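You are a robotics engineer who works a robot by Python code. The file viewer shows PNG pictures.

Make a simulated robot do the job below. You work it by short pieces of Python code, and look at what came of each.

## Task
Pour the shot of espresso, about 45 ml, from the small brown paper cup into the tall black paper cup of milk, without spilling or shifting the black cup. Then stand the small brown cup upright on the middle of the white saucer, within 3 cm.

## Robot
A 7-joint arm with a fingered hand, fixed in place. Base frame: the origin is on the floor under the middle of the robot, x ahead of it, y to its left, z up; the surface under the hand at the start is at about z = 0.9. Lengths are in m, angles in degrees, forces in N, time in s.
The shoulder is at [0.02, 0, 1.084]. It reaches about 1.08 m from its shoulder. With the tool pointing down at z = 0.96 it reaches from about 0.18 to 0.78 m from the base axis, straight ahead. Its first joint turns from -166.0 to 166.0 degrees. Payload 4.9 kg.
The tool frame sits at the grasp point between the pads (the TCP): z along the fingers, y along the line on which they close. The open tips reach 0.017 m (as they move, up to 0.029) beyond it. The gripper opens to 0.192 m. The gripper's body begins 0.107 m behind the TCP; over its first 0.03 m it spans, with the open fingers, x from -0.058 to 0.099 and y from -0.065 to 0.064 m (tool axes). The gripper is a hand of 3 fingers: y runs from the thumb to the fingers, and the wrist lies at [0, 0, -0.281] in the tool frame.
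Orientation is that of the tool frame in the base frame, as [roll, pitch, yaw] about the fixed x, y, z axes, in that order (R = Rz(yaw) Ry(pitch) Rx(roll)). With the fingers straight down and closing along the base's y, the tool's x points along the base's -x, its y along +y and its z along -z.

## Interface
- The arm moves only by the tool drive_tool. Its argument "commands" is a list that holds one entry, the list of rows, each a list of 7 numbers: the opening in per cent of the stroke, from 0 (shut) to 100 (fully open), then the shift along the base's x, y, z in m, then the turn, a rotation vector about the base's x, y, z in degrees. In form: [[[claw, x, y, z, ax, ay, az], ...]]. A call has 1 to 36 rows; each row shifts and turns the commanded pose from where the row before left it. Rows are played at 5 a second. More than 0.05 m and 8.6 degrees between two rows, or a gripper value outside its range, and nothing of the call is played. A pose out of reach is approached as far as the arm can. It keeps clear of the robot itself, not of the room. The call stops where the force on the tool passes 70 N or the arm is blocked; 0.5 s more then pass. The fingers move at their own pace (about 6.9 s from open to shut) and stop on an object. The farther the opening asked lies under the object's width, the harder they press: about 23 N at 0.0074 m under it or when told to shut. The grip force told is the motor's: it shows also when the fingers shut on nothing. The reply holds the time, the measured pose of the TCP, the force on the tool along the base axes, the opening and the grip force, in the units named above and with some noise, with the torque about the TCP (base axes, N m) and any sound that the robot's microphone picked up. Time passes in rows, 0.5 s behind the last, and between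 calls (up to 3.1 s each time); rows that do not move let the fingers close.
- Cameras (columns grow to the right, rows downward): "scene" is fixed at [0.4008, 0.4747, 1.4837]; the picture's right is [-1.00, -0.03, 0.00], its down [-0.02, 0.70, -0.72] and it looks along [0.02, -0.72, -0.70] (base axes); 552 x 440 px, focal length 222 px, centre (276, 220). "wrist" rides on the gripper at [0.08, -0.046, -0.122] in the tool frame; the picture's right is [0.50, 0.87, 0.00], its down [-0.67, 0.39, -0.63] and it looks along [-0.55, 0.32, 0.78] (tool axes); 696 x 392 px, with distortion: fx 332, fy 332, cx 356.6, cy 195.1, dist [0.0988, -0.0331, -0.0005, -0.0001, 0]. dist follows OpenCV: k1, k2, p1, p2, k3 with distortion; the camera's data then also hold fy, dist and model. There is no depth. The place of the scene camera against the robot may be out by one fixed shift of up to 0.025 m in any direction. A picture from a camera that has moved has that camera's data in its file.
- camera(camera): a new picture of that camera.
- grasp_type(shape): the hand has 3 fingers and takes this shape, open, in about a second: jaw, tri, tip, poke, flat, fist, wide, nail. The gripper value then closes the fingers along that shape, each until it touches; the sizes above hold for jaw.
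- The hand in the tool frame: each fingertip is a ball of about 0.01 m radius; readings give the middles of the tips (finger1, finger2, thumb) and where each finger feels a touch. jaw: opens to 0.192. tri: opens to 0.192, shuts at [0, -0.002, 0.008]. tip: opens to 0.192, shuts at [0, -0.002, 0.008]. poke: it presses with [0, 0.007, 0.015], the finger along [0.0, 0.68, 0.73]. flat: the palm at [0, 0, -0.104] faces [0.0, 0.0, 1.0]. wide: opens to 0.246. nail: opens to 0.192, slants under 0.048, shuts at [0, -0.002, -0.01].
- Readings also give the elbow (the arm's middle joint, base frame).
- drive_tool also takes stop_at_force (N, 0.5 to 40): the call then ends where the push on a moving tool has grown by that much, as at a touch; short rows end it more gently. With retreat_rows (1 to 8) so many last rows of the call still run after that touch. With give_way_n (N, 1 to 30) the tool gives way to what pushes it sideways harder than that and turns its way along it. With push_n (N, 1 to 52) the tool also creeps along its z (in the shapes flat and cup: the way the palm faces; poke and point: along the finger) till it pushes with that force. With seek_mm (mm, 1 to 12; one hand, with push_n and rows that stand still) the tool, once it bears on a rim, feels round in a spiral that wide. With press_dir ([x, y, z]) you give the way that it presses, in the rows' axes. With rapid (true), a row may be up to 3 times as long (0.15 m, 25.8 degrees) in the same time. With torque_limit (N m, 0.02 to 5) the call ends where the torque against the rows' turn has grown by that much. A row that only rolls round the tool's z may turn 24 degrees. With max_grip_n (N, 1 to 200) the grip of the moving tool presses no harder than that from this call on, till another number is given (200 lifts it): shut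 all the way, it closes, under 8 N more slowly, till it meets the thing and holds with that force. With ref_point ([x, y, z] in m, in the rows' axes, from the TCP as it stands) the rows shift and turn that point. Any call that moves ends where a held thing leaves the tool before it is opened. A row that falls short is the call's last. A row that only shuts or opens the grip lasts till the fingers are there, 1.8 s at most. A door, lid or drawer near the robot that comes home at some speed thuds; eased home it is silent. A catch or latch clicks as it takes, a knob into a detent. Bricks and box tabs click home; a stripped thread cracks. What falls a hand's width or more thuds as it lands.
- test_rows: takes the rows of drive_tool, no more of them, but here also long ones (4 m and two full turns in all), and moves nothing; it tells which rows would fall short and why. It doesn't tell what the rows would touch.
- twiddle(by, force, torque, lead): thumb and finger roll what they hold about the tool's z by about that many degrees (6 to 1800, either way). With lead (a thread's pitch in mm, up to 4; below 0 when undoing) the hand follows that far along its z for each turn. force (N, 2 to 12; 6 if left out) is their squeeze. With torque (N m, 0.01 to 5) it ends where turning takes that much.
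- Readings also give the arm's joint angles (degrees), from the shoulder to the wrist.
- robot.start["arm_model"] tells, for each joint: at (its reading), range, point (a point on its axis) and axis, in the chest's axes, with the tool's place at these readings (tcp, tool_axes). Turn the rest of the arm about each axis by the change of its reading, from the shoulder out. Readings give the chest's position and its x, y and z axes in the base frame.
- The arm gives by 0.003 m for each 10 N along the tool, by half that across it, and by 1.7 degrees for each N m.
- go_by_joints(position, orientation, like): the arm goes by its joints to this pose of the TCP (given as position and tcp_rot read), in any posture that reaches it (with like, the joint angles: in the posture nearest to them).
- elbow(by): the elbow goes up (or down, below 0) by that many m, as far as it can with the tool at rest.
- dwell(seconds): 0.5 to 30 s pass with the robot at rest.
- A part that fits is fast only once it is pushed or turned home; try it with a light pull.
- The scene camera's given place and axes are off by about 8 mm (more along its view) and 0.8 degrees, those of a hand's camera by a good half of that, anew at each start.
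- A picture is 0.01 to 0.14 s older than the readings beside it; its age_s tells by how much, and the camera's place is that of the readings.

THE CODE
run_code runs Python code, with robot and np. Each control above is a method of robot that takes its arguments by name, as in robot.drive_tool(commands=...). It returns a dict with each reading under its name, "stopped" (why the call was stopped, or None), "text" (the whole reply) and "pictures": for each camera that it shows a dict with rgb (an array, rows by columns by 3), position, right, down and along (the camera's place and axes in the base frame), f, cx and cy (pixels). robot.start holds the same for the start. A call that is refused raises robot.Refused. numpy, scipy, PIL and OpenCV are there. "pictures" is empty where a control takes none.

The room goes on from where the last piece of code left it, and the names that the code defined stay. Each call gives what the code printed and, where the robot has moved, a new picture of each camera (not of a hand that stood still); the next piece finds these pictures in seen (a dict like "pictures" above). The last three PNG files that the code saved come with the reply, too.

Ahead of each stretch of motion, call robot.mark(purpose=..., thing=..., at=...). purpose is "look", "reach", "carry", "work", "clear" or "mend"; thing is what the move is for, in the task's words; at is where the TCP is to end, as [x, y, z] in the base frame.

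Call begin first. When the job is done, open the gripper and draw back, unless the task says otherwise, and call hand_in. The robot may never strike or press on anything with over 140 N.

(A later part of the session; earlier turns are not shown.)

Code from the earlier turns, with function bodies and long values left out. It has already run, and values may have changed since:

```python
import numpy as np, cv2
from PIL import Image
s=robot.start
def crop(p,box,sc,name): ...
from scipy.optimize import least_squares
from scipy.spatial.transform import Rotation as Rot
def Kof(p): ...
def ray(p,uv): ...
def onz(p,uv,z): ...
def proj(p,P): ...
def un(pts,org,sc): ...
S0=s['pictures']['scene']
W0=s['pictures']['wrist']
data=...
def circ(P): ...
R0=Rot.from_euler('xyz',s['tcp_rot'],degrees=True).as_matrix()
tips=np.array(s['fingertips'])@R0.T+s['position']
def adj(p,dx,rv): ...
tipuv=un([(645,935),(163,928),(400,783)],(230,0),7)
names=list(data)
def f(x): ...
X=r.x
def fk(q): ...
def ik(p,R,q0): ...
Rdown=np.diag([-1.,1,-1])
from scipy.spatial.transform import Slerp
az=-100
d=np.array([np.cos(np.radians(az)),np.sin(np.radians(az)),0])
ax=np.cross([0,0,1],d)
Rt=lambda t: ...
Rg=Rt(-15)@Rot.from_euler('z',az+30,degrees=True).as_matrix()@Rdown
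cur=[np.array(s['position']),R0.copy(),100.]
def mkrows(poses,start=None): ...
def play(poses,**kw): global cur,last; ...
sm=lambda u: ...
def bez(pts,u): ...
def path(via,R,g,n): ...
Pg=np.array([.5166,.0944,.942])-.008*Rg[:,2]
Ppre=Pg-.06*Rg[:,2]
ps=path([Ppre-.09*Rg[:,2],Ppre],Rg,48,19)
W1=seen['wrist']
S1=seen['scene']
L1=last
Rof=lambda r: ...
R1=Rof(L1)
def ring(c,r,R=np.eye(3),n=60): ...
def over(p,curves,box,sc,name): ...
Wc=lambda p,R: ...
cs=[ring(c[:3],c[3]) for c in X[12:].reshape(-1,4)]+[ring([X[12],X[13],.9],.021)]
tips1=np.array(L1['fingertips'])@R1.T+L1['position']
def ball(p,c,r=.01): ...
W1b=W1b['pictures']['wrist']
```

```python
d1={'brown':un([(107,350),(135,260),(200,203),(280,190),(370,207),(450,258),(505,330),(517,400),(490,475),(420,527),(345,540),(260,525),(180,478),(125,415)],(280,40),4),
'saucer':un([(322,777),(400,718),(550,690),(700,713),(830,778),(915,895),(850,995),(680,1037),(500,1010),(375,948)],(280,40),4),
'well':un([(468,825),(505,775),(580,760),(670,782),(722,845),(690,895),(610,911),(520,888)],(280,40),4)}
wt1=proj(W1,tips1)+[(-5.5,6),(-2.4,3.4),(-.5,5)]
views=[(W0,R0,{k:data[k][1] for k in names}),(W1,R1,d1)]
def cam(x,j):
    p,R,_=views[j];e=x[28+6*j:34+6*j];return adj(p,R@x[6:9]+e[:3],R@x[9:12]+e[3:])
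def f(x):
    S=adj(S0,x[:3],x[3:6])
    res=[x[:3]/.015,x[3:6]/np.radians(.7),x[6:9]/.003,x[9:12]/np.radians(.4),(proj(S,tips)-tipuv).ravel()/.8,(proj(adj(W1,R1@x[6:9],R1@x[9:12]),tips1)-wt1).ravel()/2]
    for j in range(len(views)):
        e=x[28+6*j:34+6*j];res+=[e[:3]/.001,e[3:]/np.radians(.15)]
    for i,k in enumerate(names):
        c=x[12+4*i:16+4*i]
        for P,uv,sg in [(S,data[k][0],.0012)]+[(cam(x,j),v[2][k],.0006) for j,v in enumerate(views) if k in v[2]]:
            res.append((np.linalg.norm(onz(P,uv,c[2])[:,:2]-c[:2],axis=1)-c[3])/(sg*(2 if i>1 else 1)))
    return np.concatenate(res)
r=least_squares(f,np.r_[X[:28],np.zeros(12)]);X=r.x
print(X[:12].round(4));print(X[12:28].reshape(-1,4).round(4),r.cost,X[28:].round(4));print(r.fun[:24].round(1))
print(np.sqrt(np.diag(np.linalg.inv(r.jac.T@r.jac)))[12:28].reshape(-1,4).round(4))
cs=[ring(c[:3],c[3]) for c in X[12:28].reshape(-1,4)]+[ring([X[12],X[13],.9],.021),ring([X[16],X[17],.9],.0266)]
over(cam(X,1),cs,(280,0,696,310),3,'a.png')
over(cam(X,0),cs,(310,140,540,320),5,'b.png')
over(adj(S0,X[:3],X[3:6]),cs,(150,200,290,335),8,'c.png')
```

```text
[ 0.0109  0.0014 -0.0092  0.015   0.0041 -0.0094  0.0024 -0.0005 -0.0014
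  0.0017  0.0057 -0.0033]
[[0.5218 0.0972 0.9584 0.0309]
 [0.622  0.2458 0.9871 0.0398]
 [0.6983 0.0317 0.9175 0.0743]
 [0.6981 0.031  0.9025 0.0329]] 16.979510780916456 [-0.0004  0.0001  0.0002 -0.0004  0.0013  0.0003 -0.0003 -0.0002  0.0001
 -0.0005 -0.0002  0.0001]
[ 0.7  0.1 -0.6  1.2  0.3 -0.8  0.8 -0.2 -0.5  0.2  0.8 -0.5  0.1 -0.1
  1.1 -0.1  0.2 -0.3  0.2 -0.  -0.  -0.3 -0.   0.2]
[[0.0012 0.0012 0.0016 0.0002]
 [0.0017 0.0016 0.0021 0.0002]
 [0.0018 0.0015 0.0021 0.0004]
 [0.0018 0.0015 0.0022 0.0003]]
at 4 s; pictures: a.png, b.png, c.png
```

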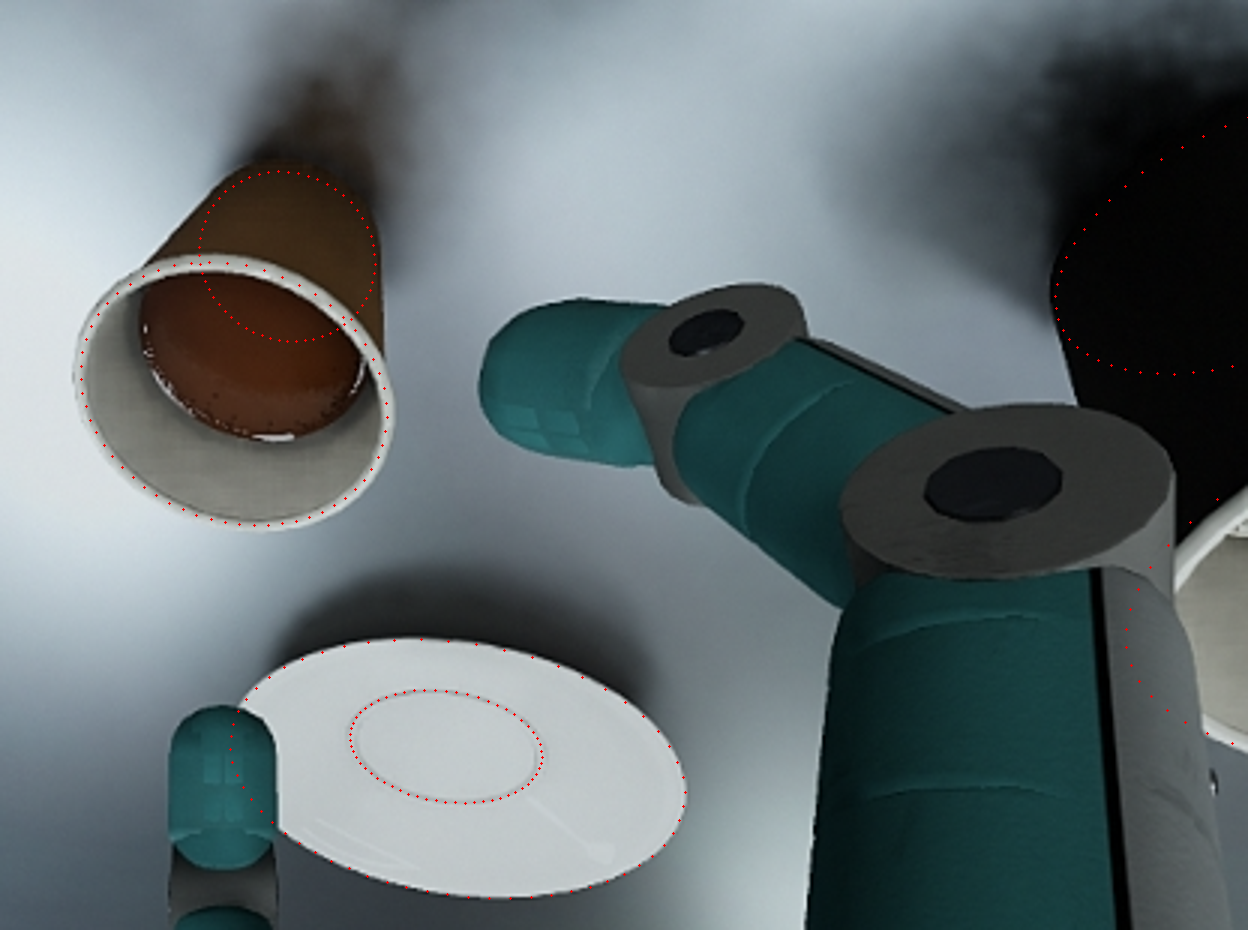

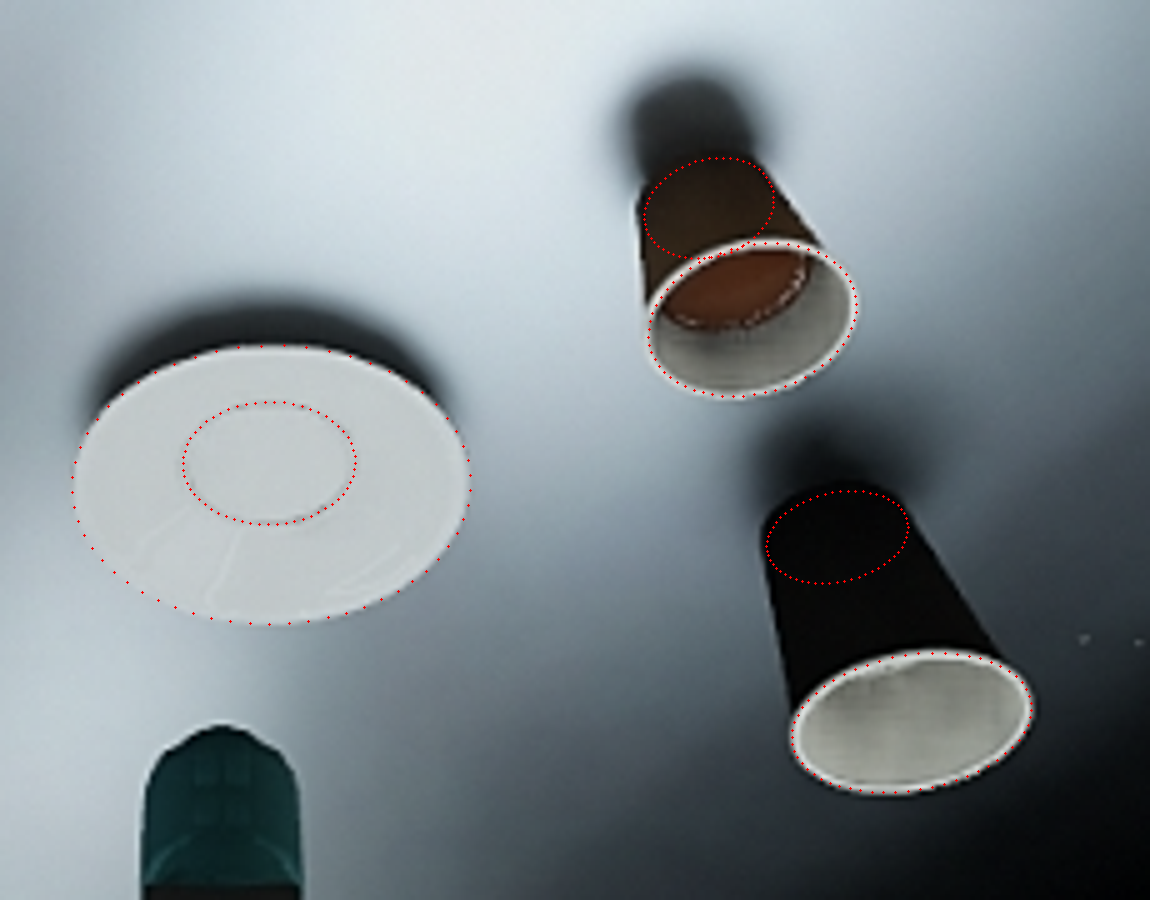

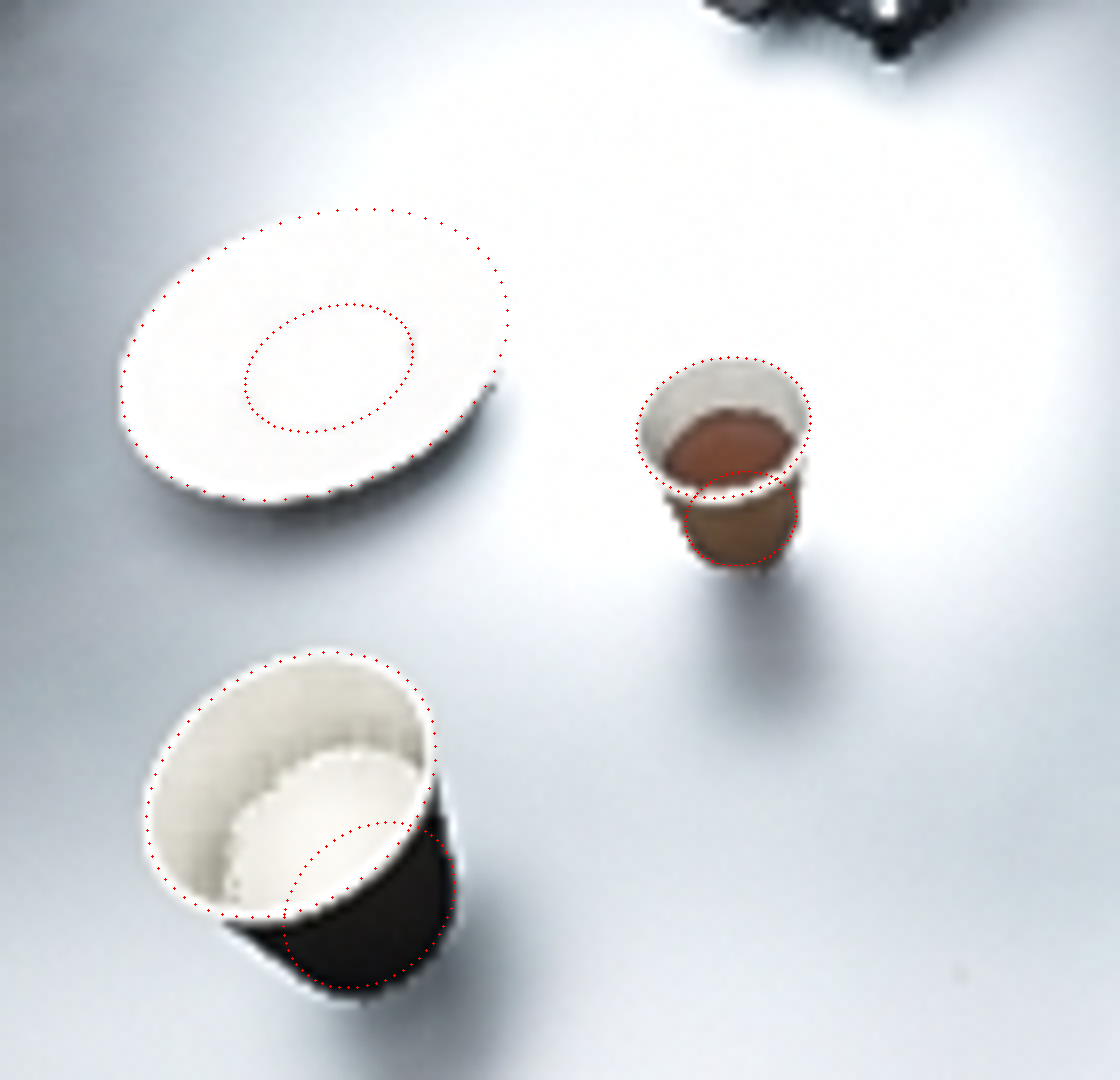

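```python
cur[0]=cur[0]+[.001,.0003,.0007]
Pg=np.array([X[12],X[13],.938])-.0075*Rg[:,2]
robot.mark(purpose='reach',thing='small brown paper cup',at=Pg.tolist())
play(path([Pg+[0,0.002,.035],Pg],Rg,44,8))
if not last['stopped']:
    play([(cur[0],Rg,0.)]*3,max_grip_n=4)
```

```text
clock: 6.3
position: [0.5234, 0.0998, 0.9431]
tcp_rot: [-172.2, 12.9, 111.0]
ft_force: [0.5, -0.4, 0.1]
moment: [0.01, 0.03, -0.01]
gripper_width: 0.0844
grasp_force: 0.0
shape: jaw
fingertips: [[0.0452, 0.0258, 0.0086], [-0.0449, 0.0264, 0.0066], [-0.0002, -0.0524, 0.0077]]
joint angles: [-25.4, 11.8, 16.1, 95.5, -13.4, 66.0, 11.7]
elbow: [0.16, 0.0668, 1.3999]
joints allow a turn about the tool's z of: [160.0, -180.0]
chest position: [0.0012, 0.0005, 1.0852]
chest axes: [[1.0, 0.0, -0.0001], [0.0, 1.0, -0.0001], [0.0001, 0.0001, 1.0]]
stopped None aim [0.5221 0.0991 0.9452] [-172.4   13.   110.9]
clock: 8.4
position: [0.5232, 0.0998, 0.9428]
tcp_rot: [-172.2, 12.9, 111.0]
ft_force: [-0.2, -0.5, 0.3]
mean force: [-0.02, -0.01, -0.07]
moment: [-0.01, 0.01, 0.01]
gripper_width: 0.0514
grasp_force: 3.8
shape: jaw
fingertips: [[0.0311, 0.0178, 0.0074], [-0.0322, 0.0183, 0.0076], [0.0007, -0.0329, 0.007]]
touch: [[0.0243, 0.0161, 0.0082], [-0.0258, 0.0132, 0.0052], [-0.0012, -0.025, 0.0064]]
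joint angles: [-25.4, 11.8, 16.1, 95.6, -13.4, 65.9, 11.7]
elbow: [0.16, 0.0668, 1.3999]
joints allow a turn about the tool's z of: [160.0, -180.0]
chest position: [0.0012, 0.0005, 1.0852]
chest axes: [[1.0, 0.0, -0.0001], [0.0, 1.0, -0.0001], [0.0001, 0.0001, 1.0]]
stopped None aim [0.5221 0.0991 0.9452] [-172.4   13.   110.9]
at 8 s; pictures: scene, wrist
```

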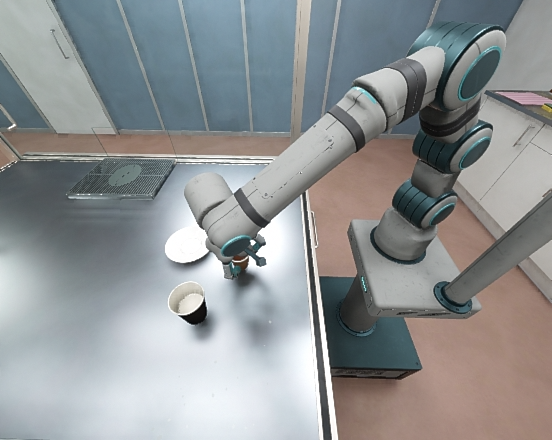

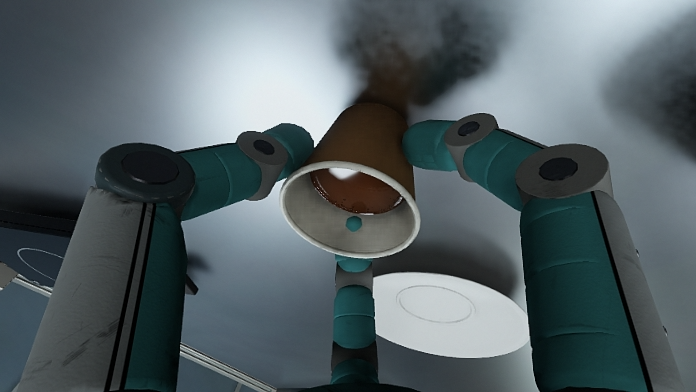

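```python
W2=seen['wrist'];L2=last;R2=Rof(L2);Pg_meas=np.array(L2['position'])
cs=[ring(c[:3],c[3]) for c in X[12:28].reshape(-1,4)]+[ring([X[12],X[13],.897],.0215)]
over(Wc(W2,R2),cs,(260,80,540,360),4,'a.png')
```

```text
at 8 s; pictures: a.png
```

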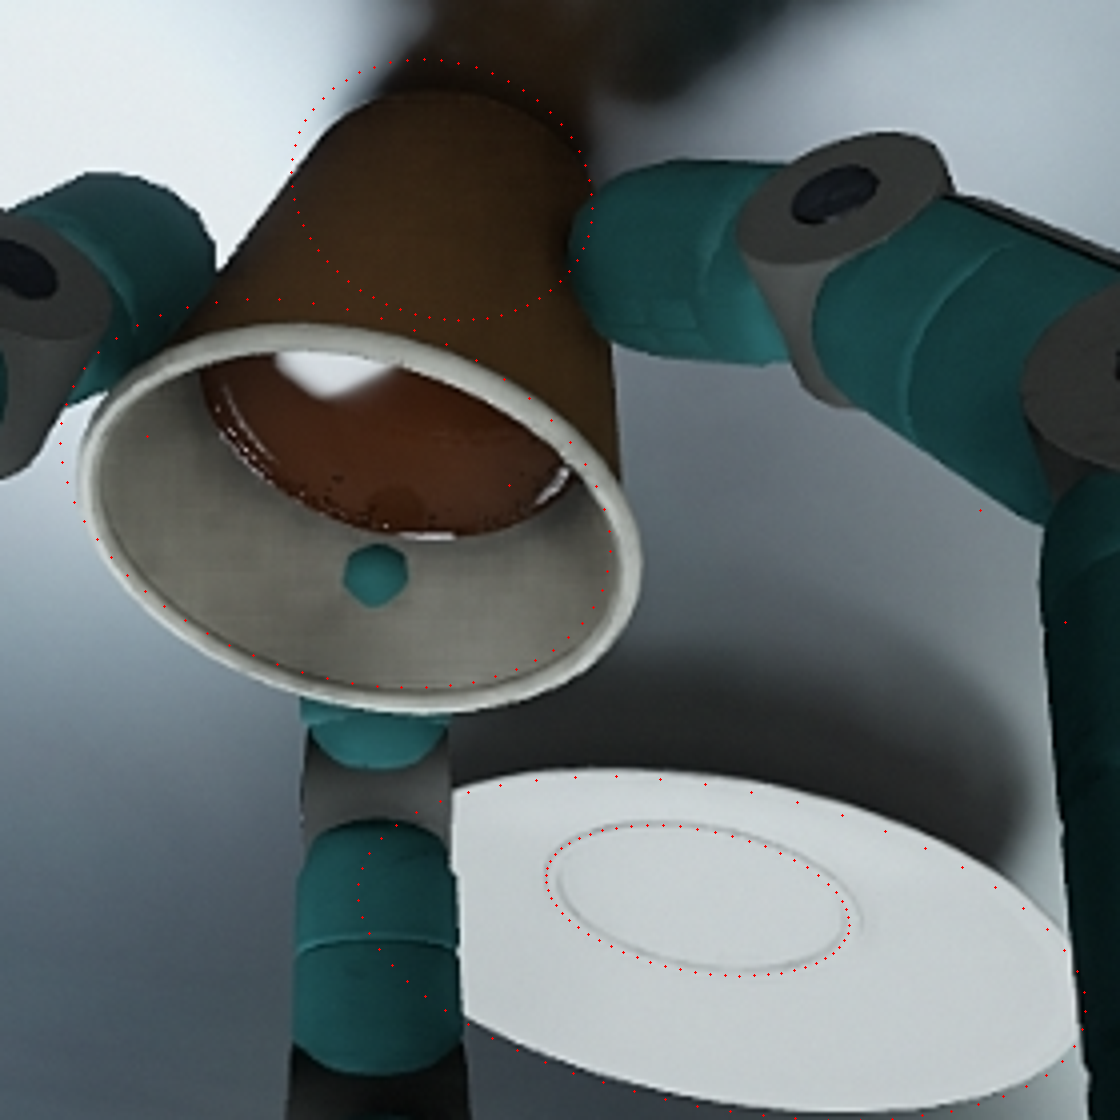

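```python
rim2=un([(90,480),(120,395),(200,348),(295,335),(400,350),(500,393),(590,470),(632,570),(600,645),(520,690),(420,703),(300,686),(200,640),(125,570)],(260,80),4)
Wk=Wc(W2,R2)
def fitrim(Wk,uv,c0,R0_,r=.0309):
    o=Wk['position'];D=ray(Wk,uv)
    def g(y):
        n=R0_@Rot.from_rotvec([y[3],y[4],0]).as_matrix()[:,2];P=o+D*(((y[:3]-o)@n)/(D@n))[:,None]
        return np.linalg.norm(P-y[:3],axis=1)-r
    q=least_squares(g,np.r_[c0,0,0]);return q.x[:3],np.degrees(q.x[3:]),np.std(q.fun)
cc,tl,e=fitrim(Wk,rim2,X[12:15],np.eye(3));print(cc,tl,e)
off=cc-Pg_meas   # rim centre from TCP, upright
lip=off+.031*d
Bk=X[16:19].copy()
print(off,lip)
# cloud of cup + fingers relative to TCP (upright), with radii
cl=[np.c_[ring(off-[0,0,h],.0305-(.009*h/.062),n=40),np.full(40,.0015 if h==0 else 0)] for h in np.linspace(0,.062,14)]
for a in(30,150,270):
    u=np.array([np.cos(np.radians(a)),np.sin(np.radians(a)),0]);ch=[u*.036+[0,0,.008],u*.05+[0,0,-.017],u*.072+[0,0,-.05],u*.042+[0,0,-.105]]
    for p_,q_ in zip(ch,ch[1:]): cl.append(np.c_[np.linspace(p_,q_,8)@Rg.T,np.full(8,.012)])
cl.append(np.c_[ring([0,0,-.107],.064,n=40)@Rg.T,np.zeros(40)])
cl=np.vstack(cl)
bc=np.vstack([ring(Bk-[0,0,h],.041-.014*h/.09,n=70) for h in np.linspace(-.0015,.09,12)])
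from scipy.spatial import cKDTree
T=cKDTree(bc)
def clear(P,R): return (T.query(cl[:,:3]@(R@Rg.T).T+P)[0]-cl[:,3]).min()
from scipy.interpolate import PchipInterpolator as Pc
hz=Pc([0,30,50,65,80,110],[.078,.052,.031,.021,.016,.015]);bk=Pc([0,30,50,80,110],[.014,.014,.014,.012,.008])
def pour(t): return (Bk-float(bk(t))*d+[0,0,float(hz(t))]-Rt(t)@lip,Rt(t)@Rg,0.)
for t in(0,20,30,40,50,55,60,70,80,90,100,108): print(t,pour(t)[0].round(3),round(clear(*pour(t)[:2]),4),(pour(t)[0]-.281*pour(t)[1][:,2]).round(3))
n=24;P1=pour(30)[0];carry=[]
for i in range(1,n+1):
    u=sm(i/n);carry.append((bez([cur[0],cur[0]+[0,0,.13],np.r_[(cur[0][:2]*.55+P1[:2]*.45),1.075],P1+[0,0,.02],P1],u),Rt(30*sm(np.clip((i/n-.5)/.5,0,1)))@Rg,0.))
print([round(clear(p,R),3) for p,R,_ in carry])
print(robot.test_rows(commands=[mkrows(carry+[pour(t) for t in range(38,111,8)])])['text'])
```

```text
[0.52687364 0.09610282 0.95766736] [-1.02158004  1.08001006] 0.0002164172813731609
[ 0.00367364 -0.00369718  0.01486736] [-0.00170946 -0.03422622  0.01486736]
0 [0.626 0.294 1.05 ] 0.0145 [0.639 0.365 1.322]
20 [0.627 0.297 1.046] 0.0059 [0.622 0.273 1.326]
30 [0.627 0.297 1.043] 0.0107 [0.614 0.225 1.315]
40 [0.626 0.295 1.039] 0.0122 [0.606 0.178 1.293]
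50 [0.626 0.293 1.035] 0.0114 [0.598 0.134 1.265]
55 [0.626 0.291 1.033] 0.0114 [0.594 0.114 1.249]
60 [0.625 0.289 1.033] 0.0111 [0.591 0.094 1.231]
70 [0.625 0.285 1.033] 0.012 [0.585 0.058 1.194]
80 [0.623 0.279 1.034] 0.0137 [0.579 0.028 1.153]
90 [0.622 0.272 1.037] 0.0159 [0.575 0.005 1.109]
100 [0.621 0.265 1.038] 0.0123 [ 0.572 -0.011  1.063]
108 [0.62  0.258 1.039] 0.0092 [ 0.571 -0.018  1.024]
[np.float64(0.055), np.float64(0.054), np.float64(0.054), np.float64(0.055), np.float64(0.058), np.float64(0.062), np.float64(0.064), np.float64(0.064), np.float64(0.059), np.float64(0.052), np.float64(0.038), np.float64(0.028), np.float64(0.028), np.float64(0.027), np.float64(0.025), np.float64(0.024), np.float64(0.021), np.float64(0.016), np.float64(0.011), np.float64(0.008), np.float64(0.008), np.float64(0.01), np.float64(0.01), np.float64(0.011)]
every row is in reach
fingertips at the last pose, as now bent (base frame): [[0.62, 0.261, 1.075], [0.652, 0.26, 1.021], [0.592, 0.27, 1.023]]
at 8 s; pictures: scene, wrist
```

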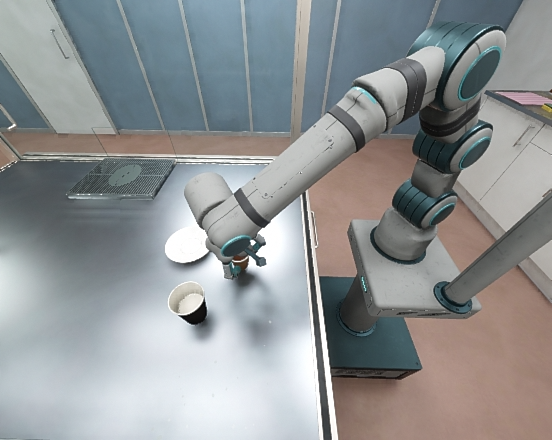

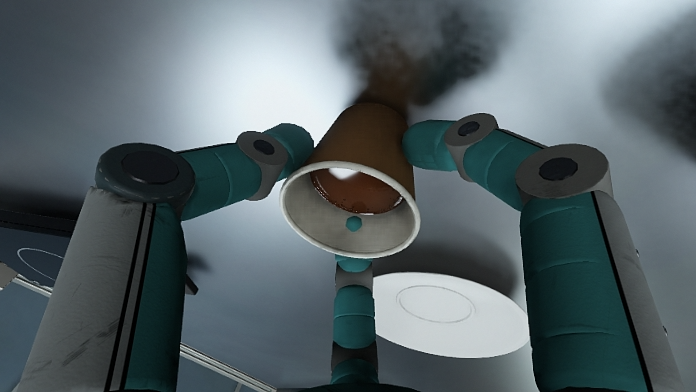

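```python
cur[0]=cur[0]+[.001,.0005,-.0015]
hz=Pc([0,25,50,65,80,110],[.088,.069,.034,.023,.018,.018])
n=26;P1=pour(25)[0];carry=[]
for i in range(1,n+1):
    u=sm(i/n);carry.append((bez([cur[0],cur[0]+[0,0,.13],np.r_[(cur[0][:2]*.55+P1[:2]*.45),1.08],P1+[0,0,.012],P1],u),Rt(25*sm(np.clip((i/n-.55)/.45,0,1)))@Rg,0.))
print(np.round([clear(p,R) for p,R,_ in carry],3))
robot.mark(purpose='carry',thing='small brown paper cup, to the tall black paper cup',at=P1.tolist())
play(carry)
def show():
    w=robot.camera(camera='wrist')['pictures']['wrist'];sc=robot.camera(camera='scene')['pictures']['scene']
    R=Rof(last);Q=R@R2.T;P=np.array(last['position'])
    cs=[ring(c[:3],c[3]) for c in X[16:28].reshape(-1,4)]+[ring(P+Q@off,.0309,Q),ring(P+Q@(off-[0,0,.061]),.0215,Q)]
    over(Wc(w,R),cs,(180,20,560,392),3,'a.png');over(adj(sc,X[:3],X[3:6]),cs,(120,200,260,340),7,'b.png');return w,sc
W3,S3=show();L3=last
```

```text
[0.055 0.054 0.053 0.053 0.055 0.059 0.062 0.064 0.062 0.057 0.05  0.038
 0.031 0.032 0.033 0.033 0.033 0.031 0.028 0.025 0.022 0.019 0.018 0.017
 0.017 0.017]
clock: 13.9
position: [0.6253, 0.2965, 1.0562]
tcp_rot: [175.1, -8.5, 110.5]
ft_force: [-0.4, 0.7, -0.6]
moment: [-0.01, 0.01, 0.0]
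gripper_width: 0.0501
grasp_force: 4.0
shape: jaw
fingertips: [[0.0307, 0.0179, 0.0068], [-0.0323, 0.0188, 0.0073], [-0.0001, -0.0321, 0.0075]]
touch: [[0.0227, 0.0168, 0.0088], [-0.0245, 0.0139, 0.005], [-0.0015, -0.0236, 0.0058]]
joint angles: [-28.6, 29.2, 5.5, 64.1, 8.0, 75.4, 6.9]
elbow: [0.2157, 0.1071, 1.3668]
joints allow a turn about the tool's z of: [160.0, -170.0]
chest position: [0.0012, 0.0005, 1.0852]
chest axes: [[1.0, 0.0, -0.0001], [0.0, 1.0, -0.0001], [0.0001, 0.0001, 1.0]]
stopped None aim [0.6267 0.2969 1.0569] [175.   -8.6 110.4]
at 14 s; pictures: scene, wrist, a.png, b.png
```

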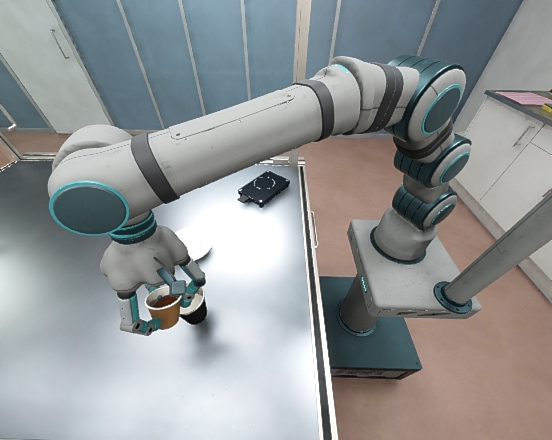

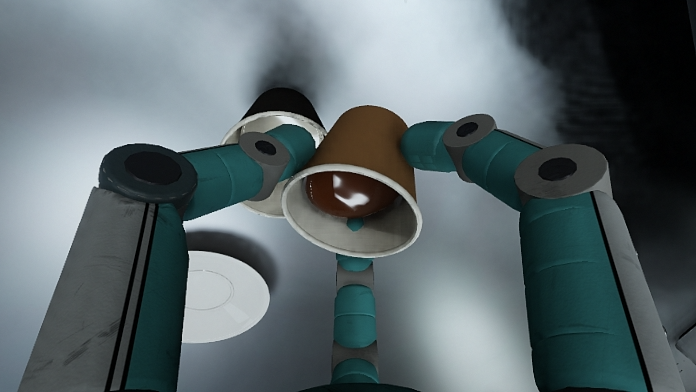

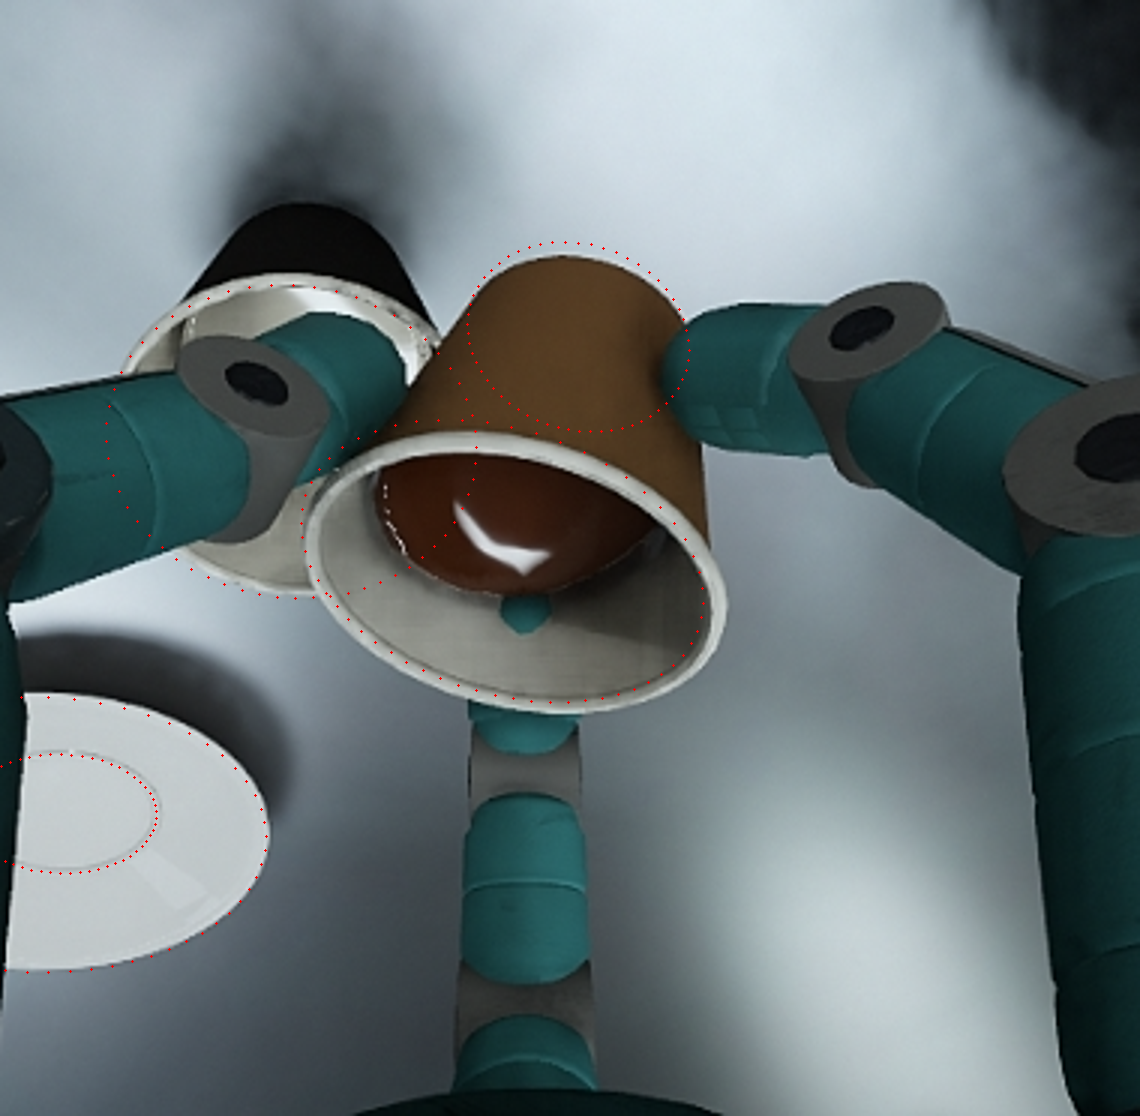

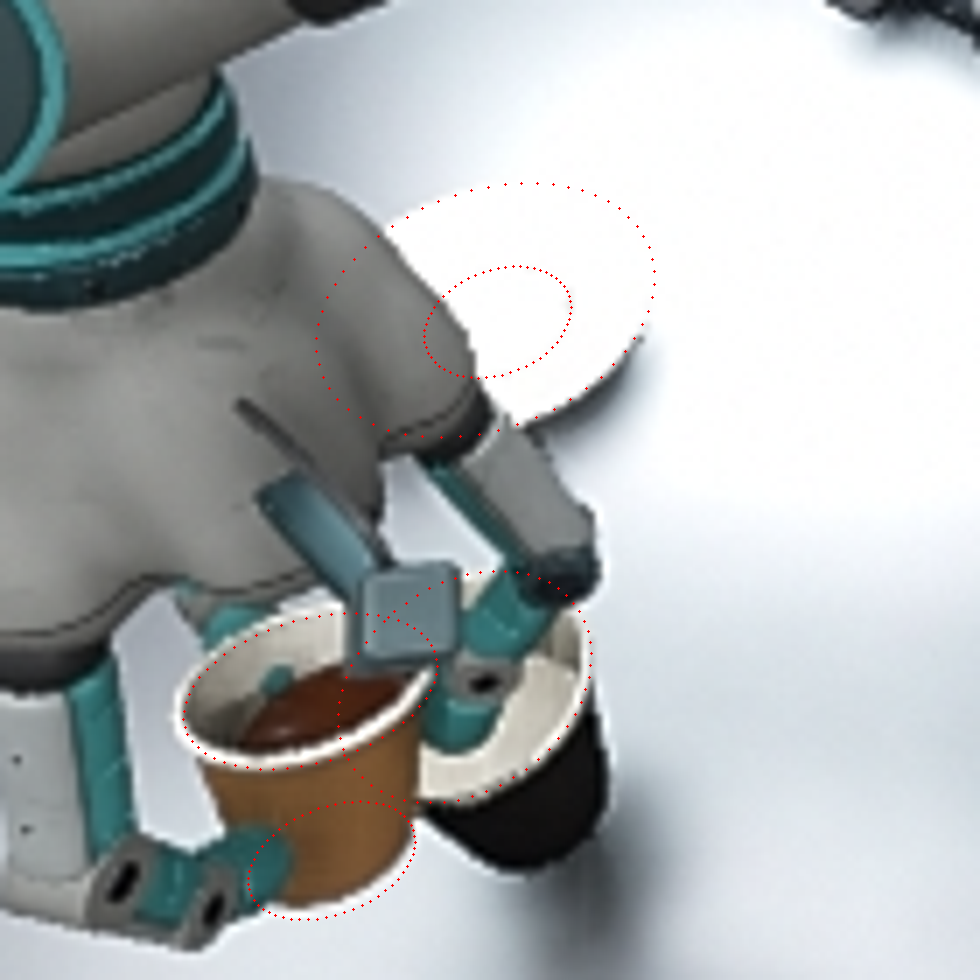

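```python
cur[0]=cur[0]+[-.0008,0,-.0004]
st=np.r_[1.5,3,3.5,3.5,3.5,3.2,2.8,2.3,[1.8]*20,2.2,2.6,3,3,3,3,2.4,1.5]
ts=25+np.cumsum(st);print(len(ts),ts[-1])
ps=[pour(t) for t in ts]
print(np.round([clear(p,R) for p,R,_ in ps],3))
tr=robot.test_rows(commands=[mkrows(ps)])['text'];print(tr)
assert 'every row is in reach' in tr
robot.mark(purpose='work',thing='pour the espresso from the small brown paper cup into the tall black paper cup',at=ps[-1][0].tolist())
play(ps)
last=robot.dwell(seconds=1.5);print(last['text'])
W4,S4=show();L4=last
```

```text
36 104.99999999999997
[0.017 0.017 0.018 0.018 0.017 0.016 0.015 0.014 0.014 0.014 0.014 0.014
 0.013 0.013 0.013 0.013 0.013 0.013 0.014 0.014 0.014 0.014 0.015 0.015
 0.015 0.016 0.017 0.017 0.018 0.019 0.018 0.017 0.016 0.015 0.014 0.013]
every row is in reach
fingertips at the last pose, as now bent (base frame): [[0.622, 0.267, 1.078], [0.653, 0.262, 1.025], [0.594, 0.273, 1.027]]
clock: 21.8
position: [0.6203, 0.2595, 1.0439]
tcp_rot: [90.2, -60.0, 170.0]
ft_force: [0.0, -0.2, -1.7]
moment: [0.02, 0.0, 0.02]
gripper_width: 0.0501
grasp_force: 3.4
shape: jaw
fingertips: [[0.0307, 0.0179, 0.0068], [-0.0321, 0.0183, 0.007], [-0.0001, -0.0321, 0.0075]]
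touch: [[0.0224, 0.016, 0.008], [-0.0249, 0.0135, 0.0048], [-0.0008, -0.024, 0.0065]]
joint angles: [2.3, 25.8, 24.5, 79.0, 94.8, 84.0, -69.5]
elbow: [0.263, -0.0116, 1.3333]
joints allow a turn about the tool's z of: [240.0, -100.0]
chest position: [0.0012, 0.0004, 1.0852]
chest axes: [[1.0, 0.0, -0.0001], [0.0, 1.0, 0.0], [0.0001, 0.0, 1.0]]
stopped None aim [0.6203 0.2607 1.0417] [ 90. -60. 170.]
clock: 23.3
position: [0.6203, 0.2596, 1.044]
tcp_rot: [90.1, -60.0, 170.1]
ft_force: [0.1, 0.7, 0.0]
mean force: [0.16, -0.13, 0.08]
moment: [-0.01, -0.02, 0.0]
gripper_width: 0.0501
grasp_force: 3.6
shape: jaw
fingertips: [[0.0307, 0.0179, 0.0068], [-0.0321, 0.0183, 0.007], [-0.0001, -0.0321, 0.0075]]
touch: [[0.0223, 0.0161, 0.0078], [-0.0247, 0.0139, 0.0052], [-0.0015, -0.0244, 0.0062]]
joint angles: [2.3, 25.9, 24.4, 78.9, 94.8, 84.1, -69.5]
elbow: [0.263, -0.0116, 1.3333]
chest position: [0.0012, 0.0004, 1.0852]
chest axes: [[1.0, 0.0, -0.0001], [0.0, 1.0, 0.0], [0.0001, 0.0, 1.0]]
at 23 s; pictures: scene, wrist, a.png, b.png
```

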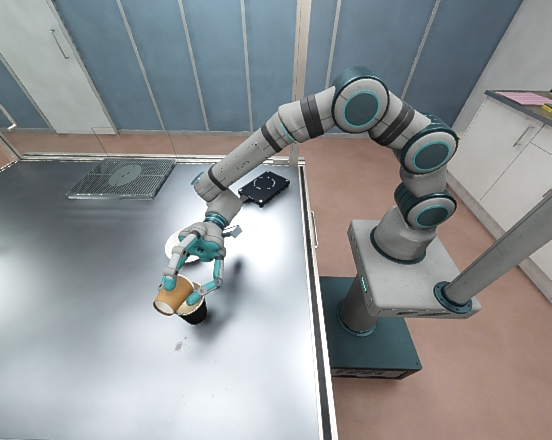

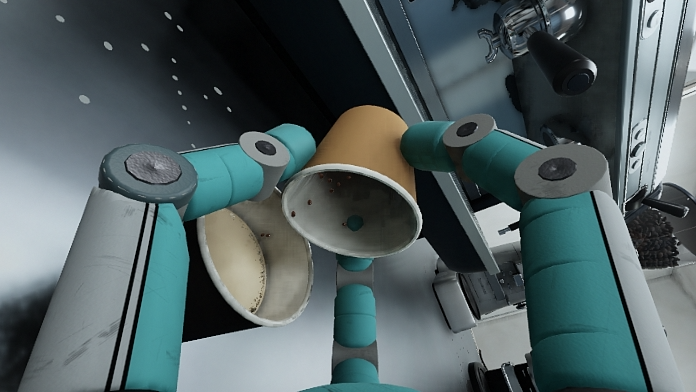

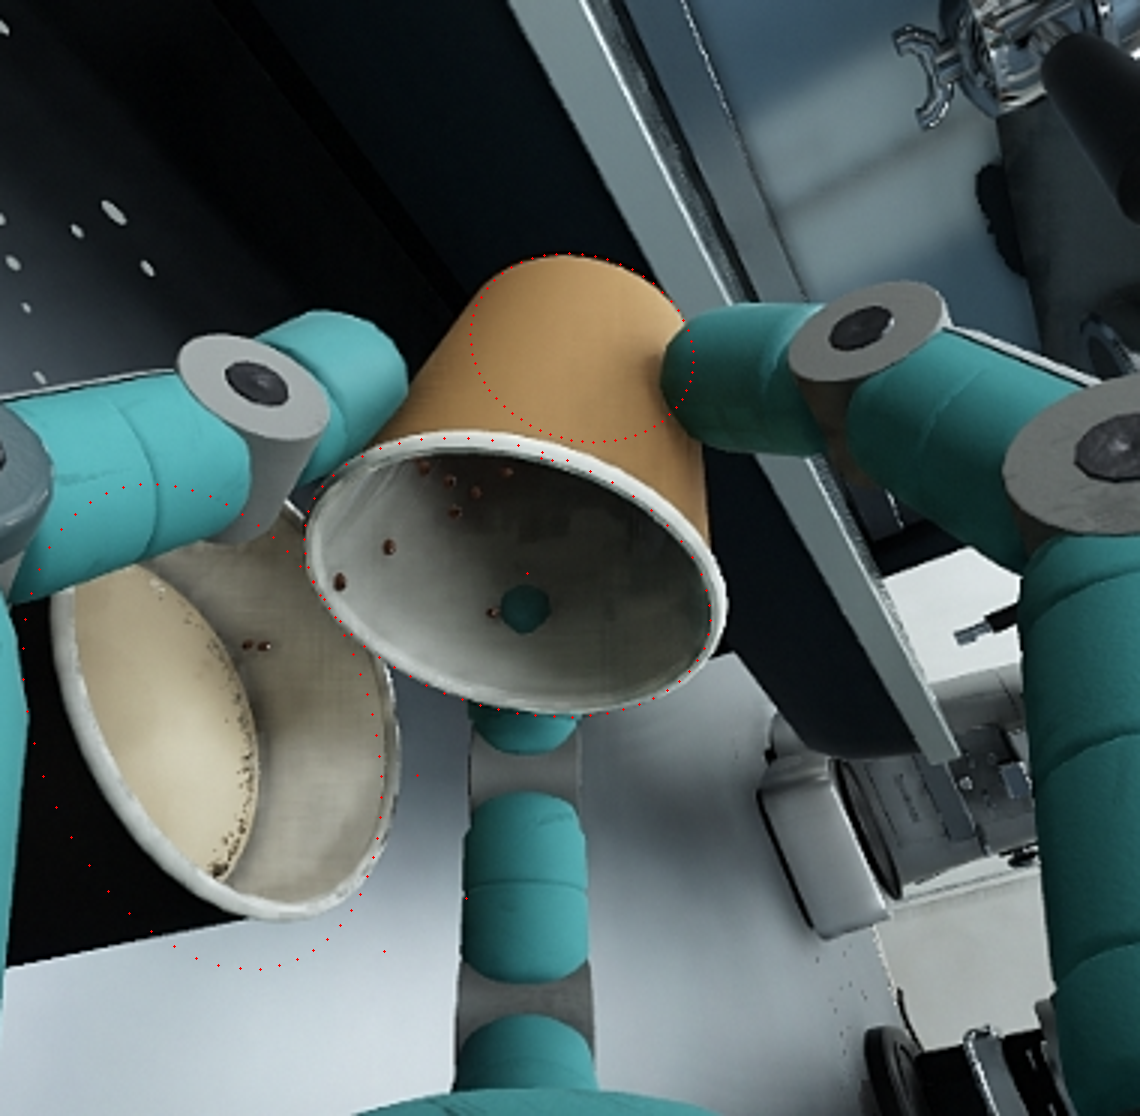

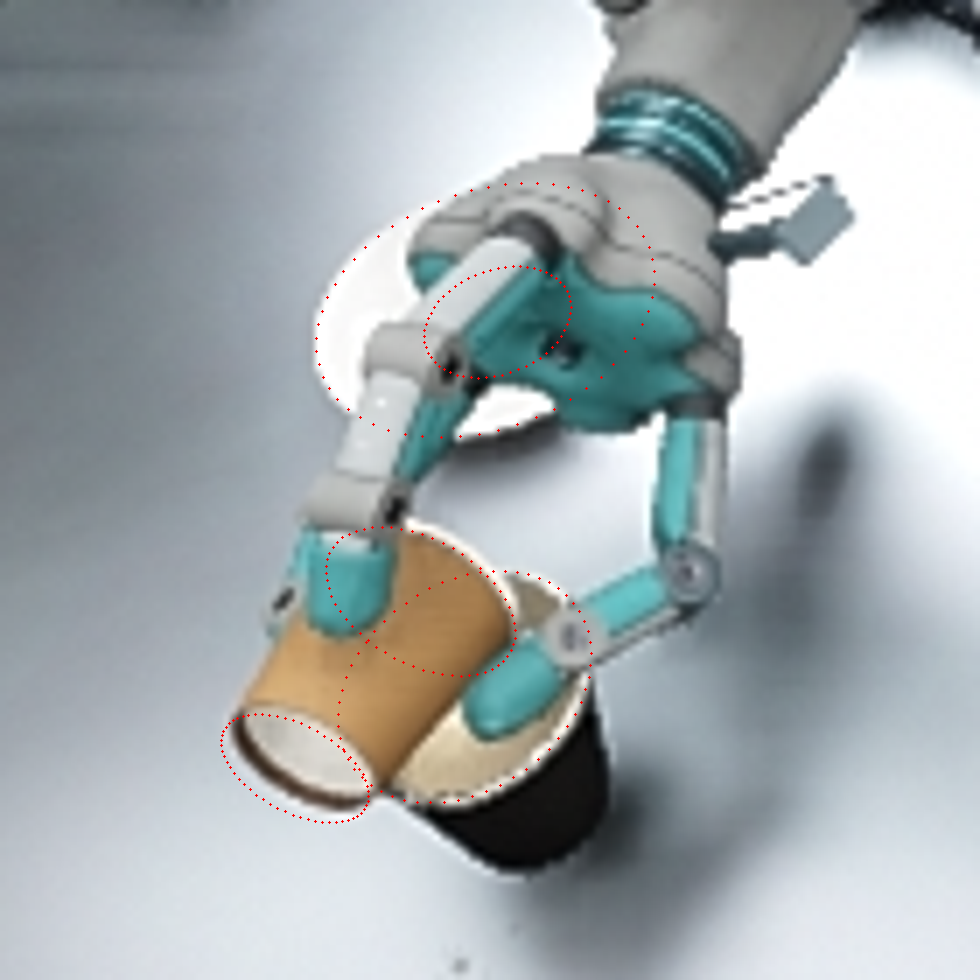

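```python
Ps=np.r_[np.array([.6987,.0315])-off[:2],.9483]
P2=Ps+[0,0,.010]
n=30;ps=[];p0=cur[0].copy()
for i in range(1,n+1):
    v=i/n;t=105*(1-sm(min(v/.82,1)))
    ps.append((bez([p0,p0+[0,.045,.035],np.r_[.645,.21,1.10],np.r_[P2[:2],1.07],np.r_[P2[:2],1.02],P2],sm(v)),Rt(t)@Rg,0.))
print(np.round([clear(p,R) for p,R,_ in ps],3))
rows=np.array(mkrows(ps));print(np.linalg.norm(rows[:,4:],axis=1).max(),np.linalg.norm(rows[:,1:4],axis=1).max())
print([(int(105*(1-sm(min((i+1)/n/.82,1)))),(p+R@Rg.T@lip-Bk).round(3).tolist()) for i,(p,R,_) in enumerate(ps[:13])])
tr=robot.test_rows(commands=[mkrows(ps)])['text'];print(tr)
assert 'every row is in reach' in tr and min(clear(p,R) for p,R,_ in ps)>.012
robot.mark(purpose='carry',thing='small brown paper cup, to the middle of the white saucer',at=Ps.tolist())
play(ps)
W5,S5=show();L5=last
```

```text
[0.014 0.016 0.02  0.025 0.031 0.038 0.043 0.046 0.045 0.045 0.044 0.04
 0.039 0.047 0.059 0.073 0.089 0.104 0.112 0.115 0.113 0.109 0.107 0.105
 0.104 0.104 0.103 0.103 0.103 0.103]
6.397219683083224 0.023234282579323733
[(104, [0.001, 0.009, 0.019]), (103, [0.001, 0.01, 0.02]), (100, [0.001, 0.011, 0.023]), (97, [0.001, 0.012, 0.027]), (93, [0.002, 0.011, 0.032]), (89, [0.002, 0.008, 0.037]), (84, [0.004, 0.002, 0.043]), (78, [0.006, -0.006, 0.049]), (73, [0.009, -0.019, 0.055]), (67, [0.013, -0.034, 0.061]), (60, [0.018, -0.053, 0.066]), (54, [0.023, -0.074, 0.07]), (48, [0.029, -0.097, 0.073])]
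every row is in reach
fingertips at the last pose, as now bent (base frame): [[0.7, 0.066, 0.944], [0.722, 0.009, 0.958], [0.664, 0.022, 0.956]]
clock: 29.5
position: [0.6927, 0.0347, 0.9592]
tcp_rot: [-172.4, 12.8, 110.6]
ft_force: [0.1, -0.9, 0.6]
moment: [0.02, -0.01, 0.0]
gripper_width: 0.0496
grasp_force: 4.1
shape: jaw
fingertips: [[0.0314, 0.0183, 0.0081], [-0.0321, 0.0183, 0.007], [-0.0001, -0.0321, 0.0075]]
touch: [[0.0232, 0.0153, 0.0085], [-0.0247, 0.0143, 0.0053], [-0.0011, -0.0237, 0.0061]]
joint angles: [-14.3, 38.3, 10.8, 59.7, -14.0, 77.9, -1.7]
elbow: [0.2875, 0.0704, 1.3122]
joints allow a turn about the tool's z of: [170.0, -170.0]
chest position: [0.0012, 0.0005, 1.0852]
chest axes: [[1.0, 0.0, -0.0001], [0.0, 1.0, -0.0001], [0.0001, 0.0001, 1.0]]
stopped None aim [0.695  0.0352 0.9583] [-172.4   13.   110.9]
at 30 s; pictures: scene, wrist, a.png, b.png
```

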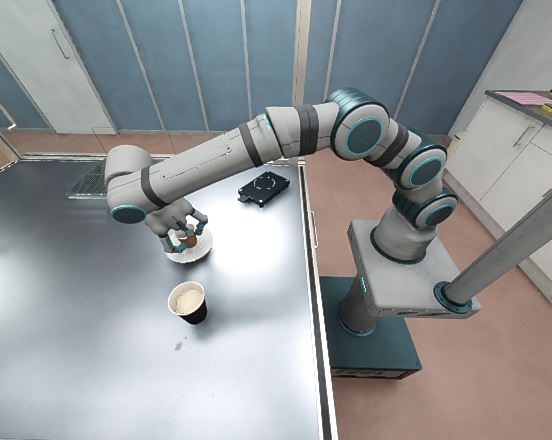

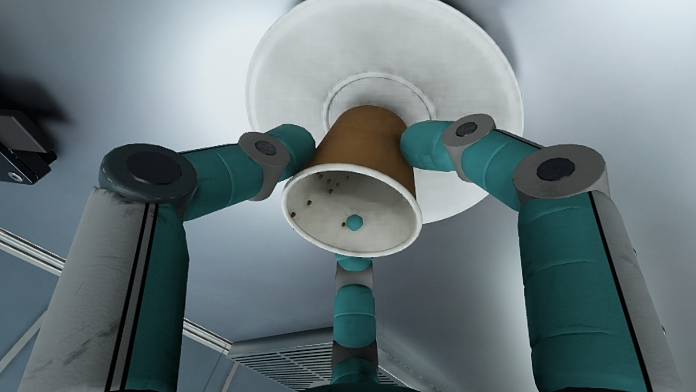

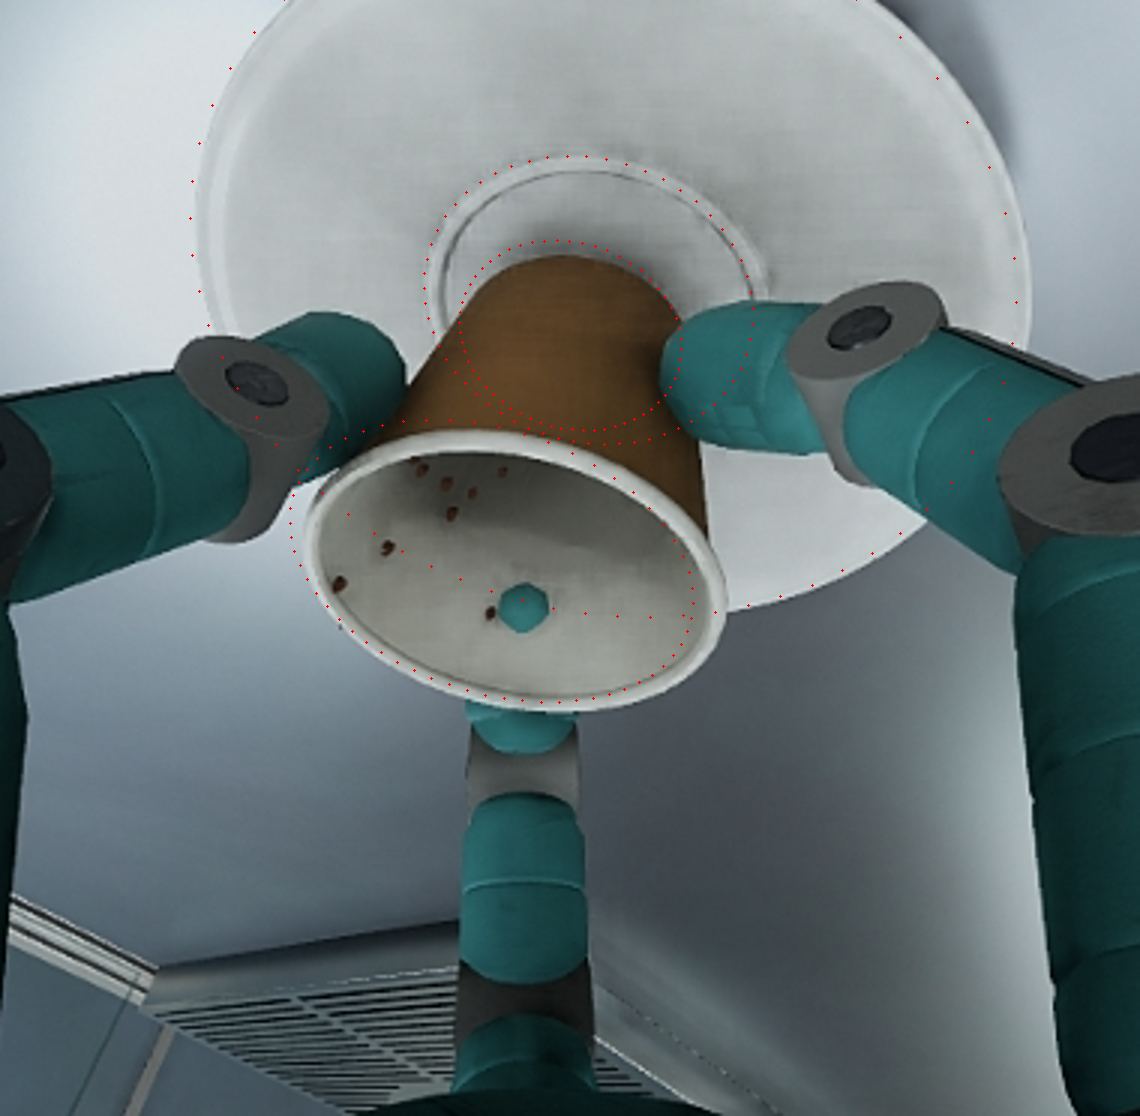

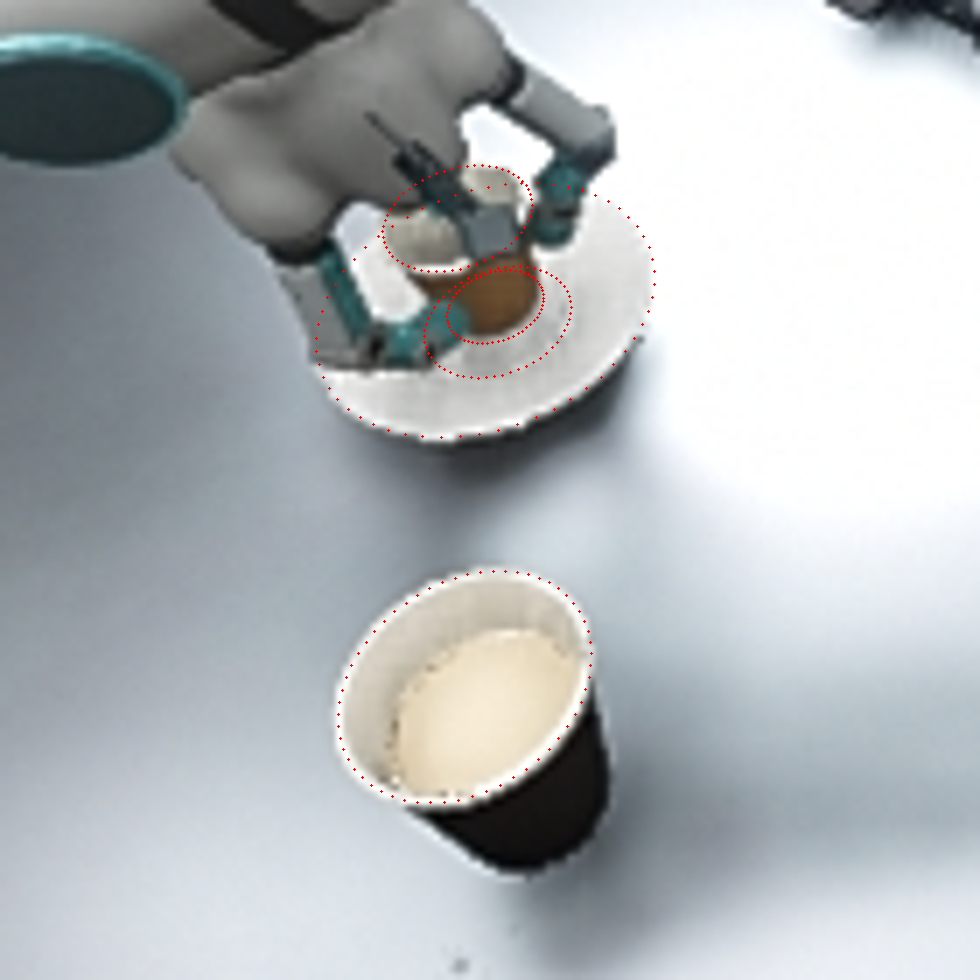

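```python
box=(155,275,235,385)
ims=[Image.fromarray(p['rgb']).crop(box).resize((400,550),Image.BICUBIC) for p in (S0,S3,S4,S5)]
Image.fromarray(np.hstack([np.array(i) for i in ims])).save('a.png')
Sc=adj(S0,X[:3],X[3:6])
print(onz(Sc,[(179,346),(175,350),(182,342),(185.3,337.5)],.897))
over(Wc(W3,Rof(L3)),[ring(onz(Sc,[(179,346)],.897)[0],.012)],(0,0,696,392),2,'b.png')
over(Wc(W4,Rof(L4)),[ring(onz(Sc,[(179,346)],.897)[0],.012)],(0,0,696,392),2,'c.png')
```

```text
[[0.64032665 0.32380337 0.897     ]
 [0.64679744 0.33231437 0.897     ]
 [0.63606822 0.31515414 0.897     ]
 [0.63133731 0.30518511 0.897     ]]
at 30 s; pictures: a.png, b.png, c.png
```

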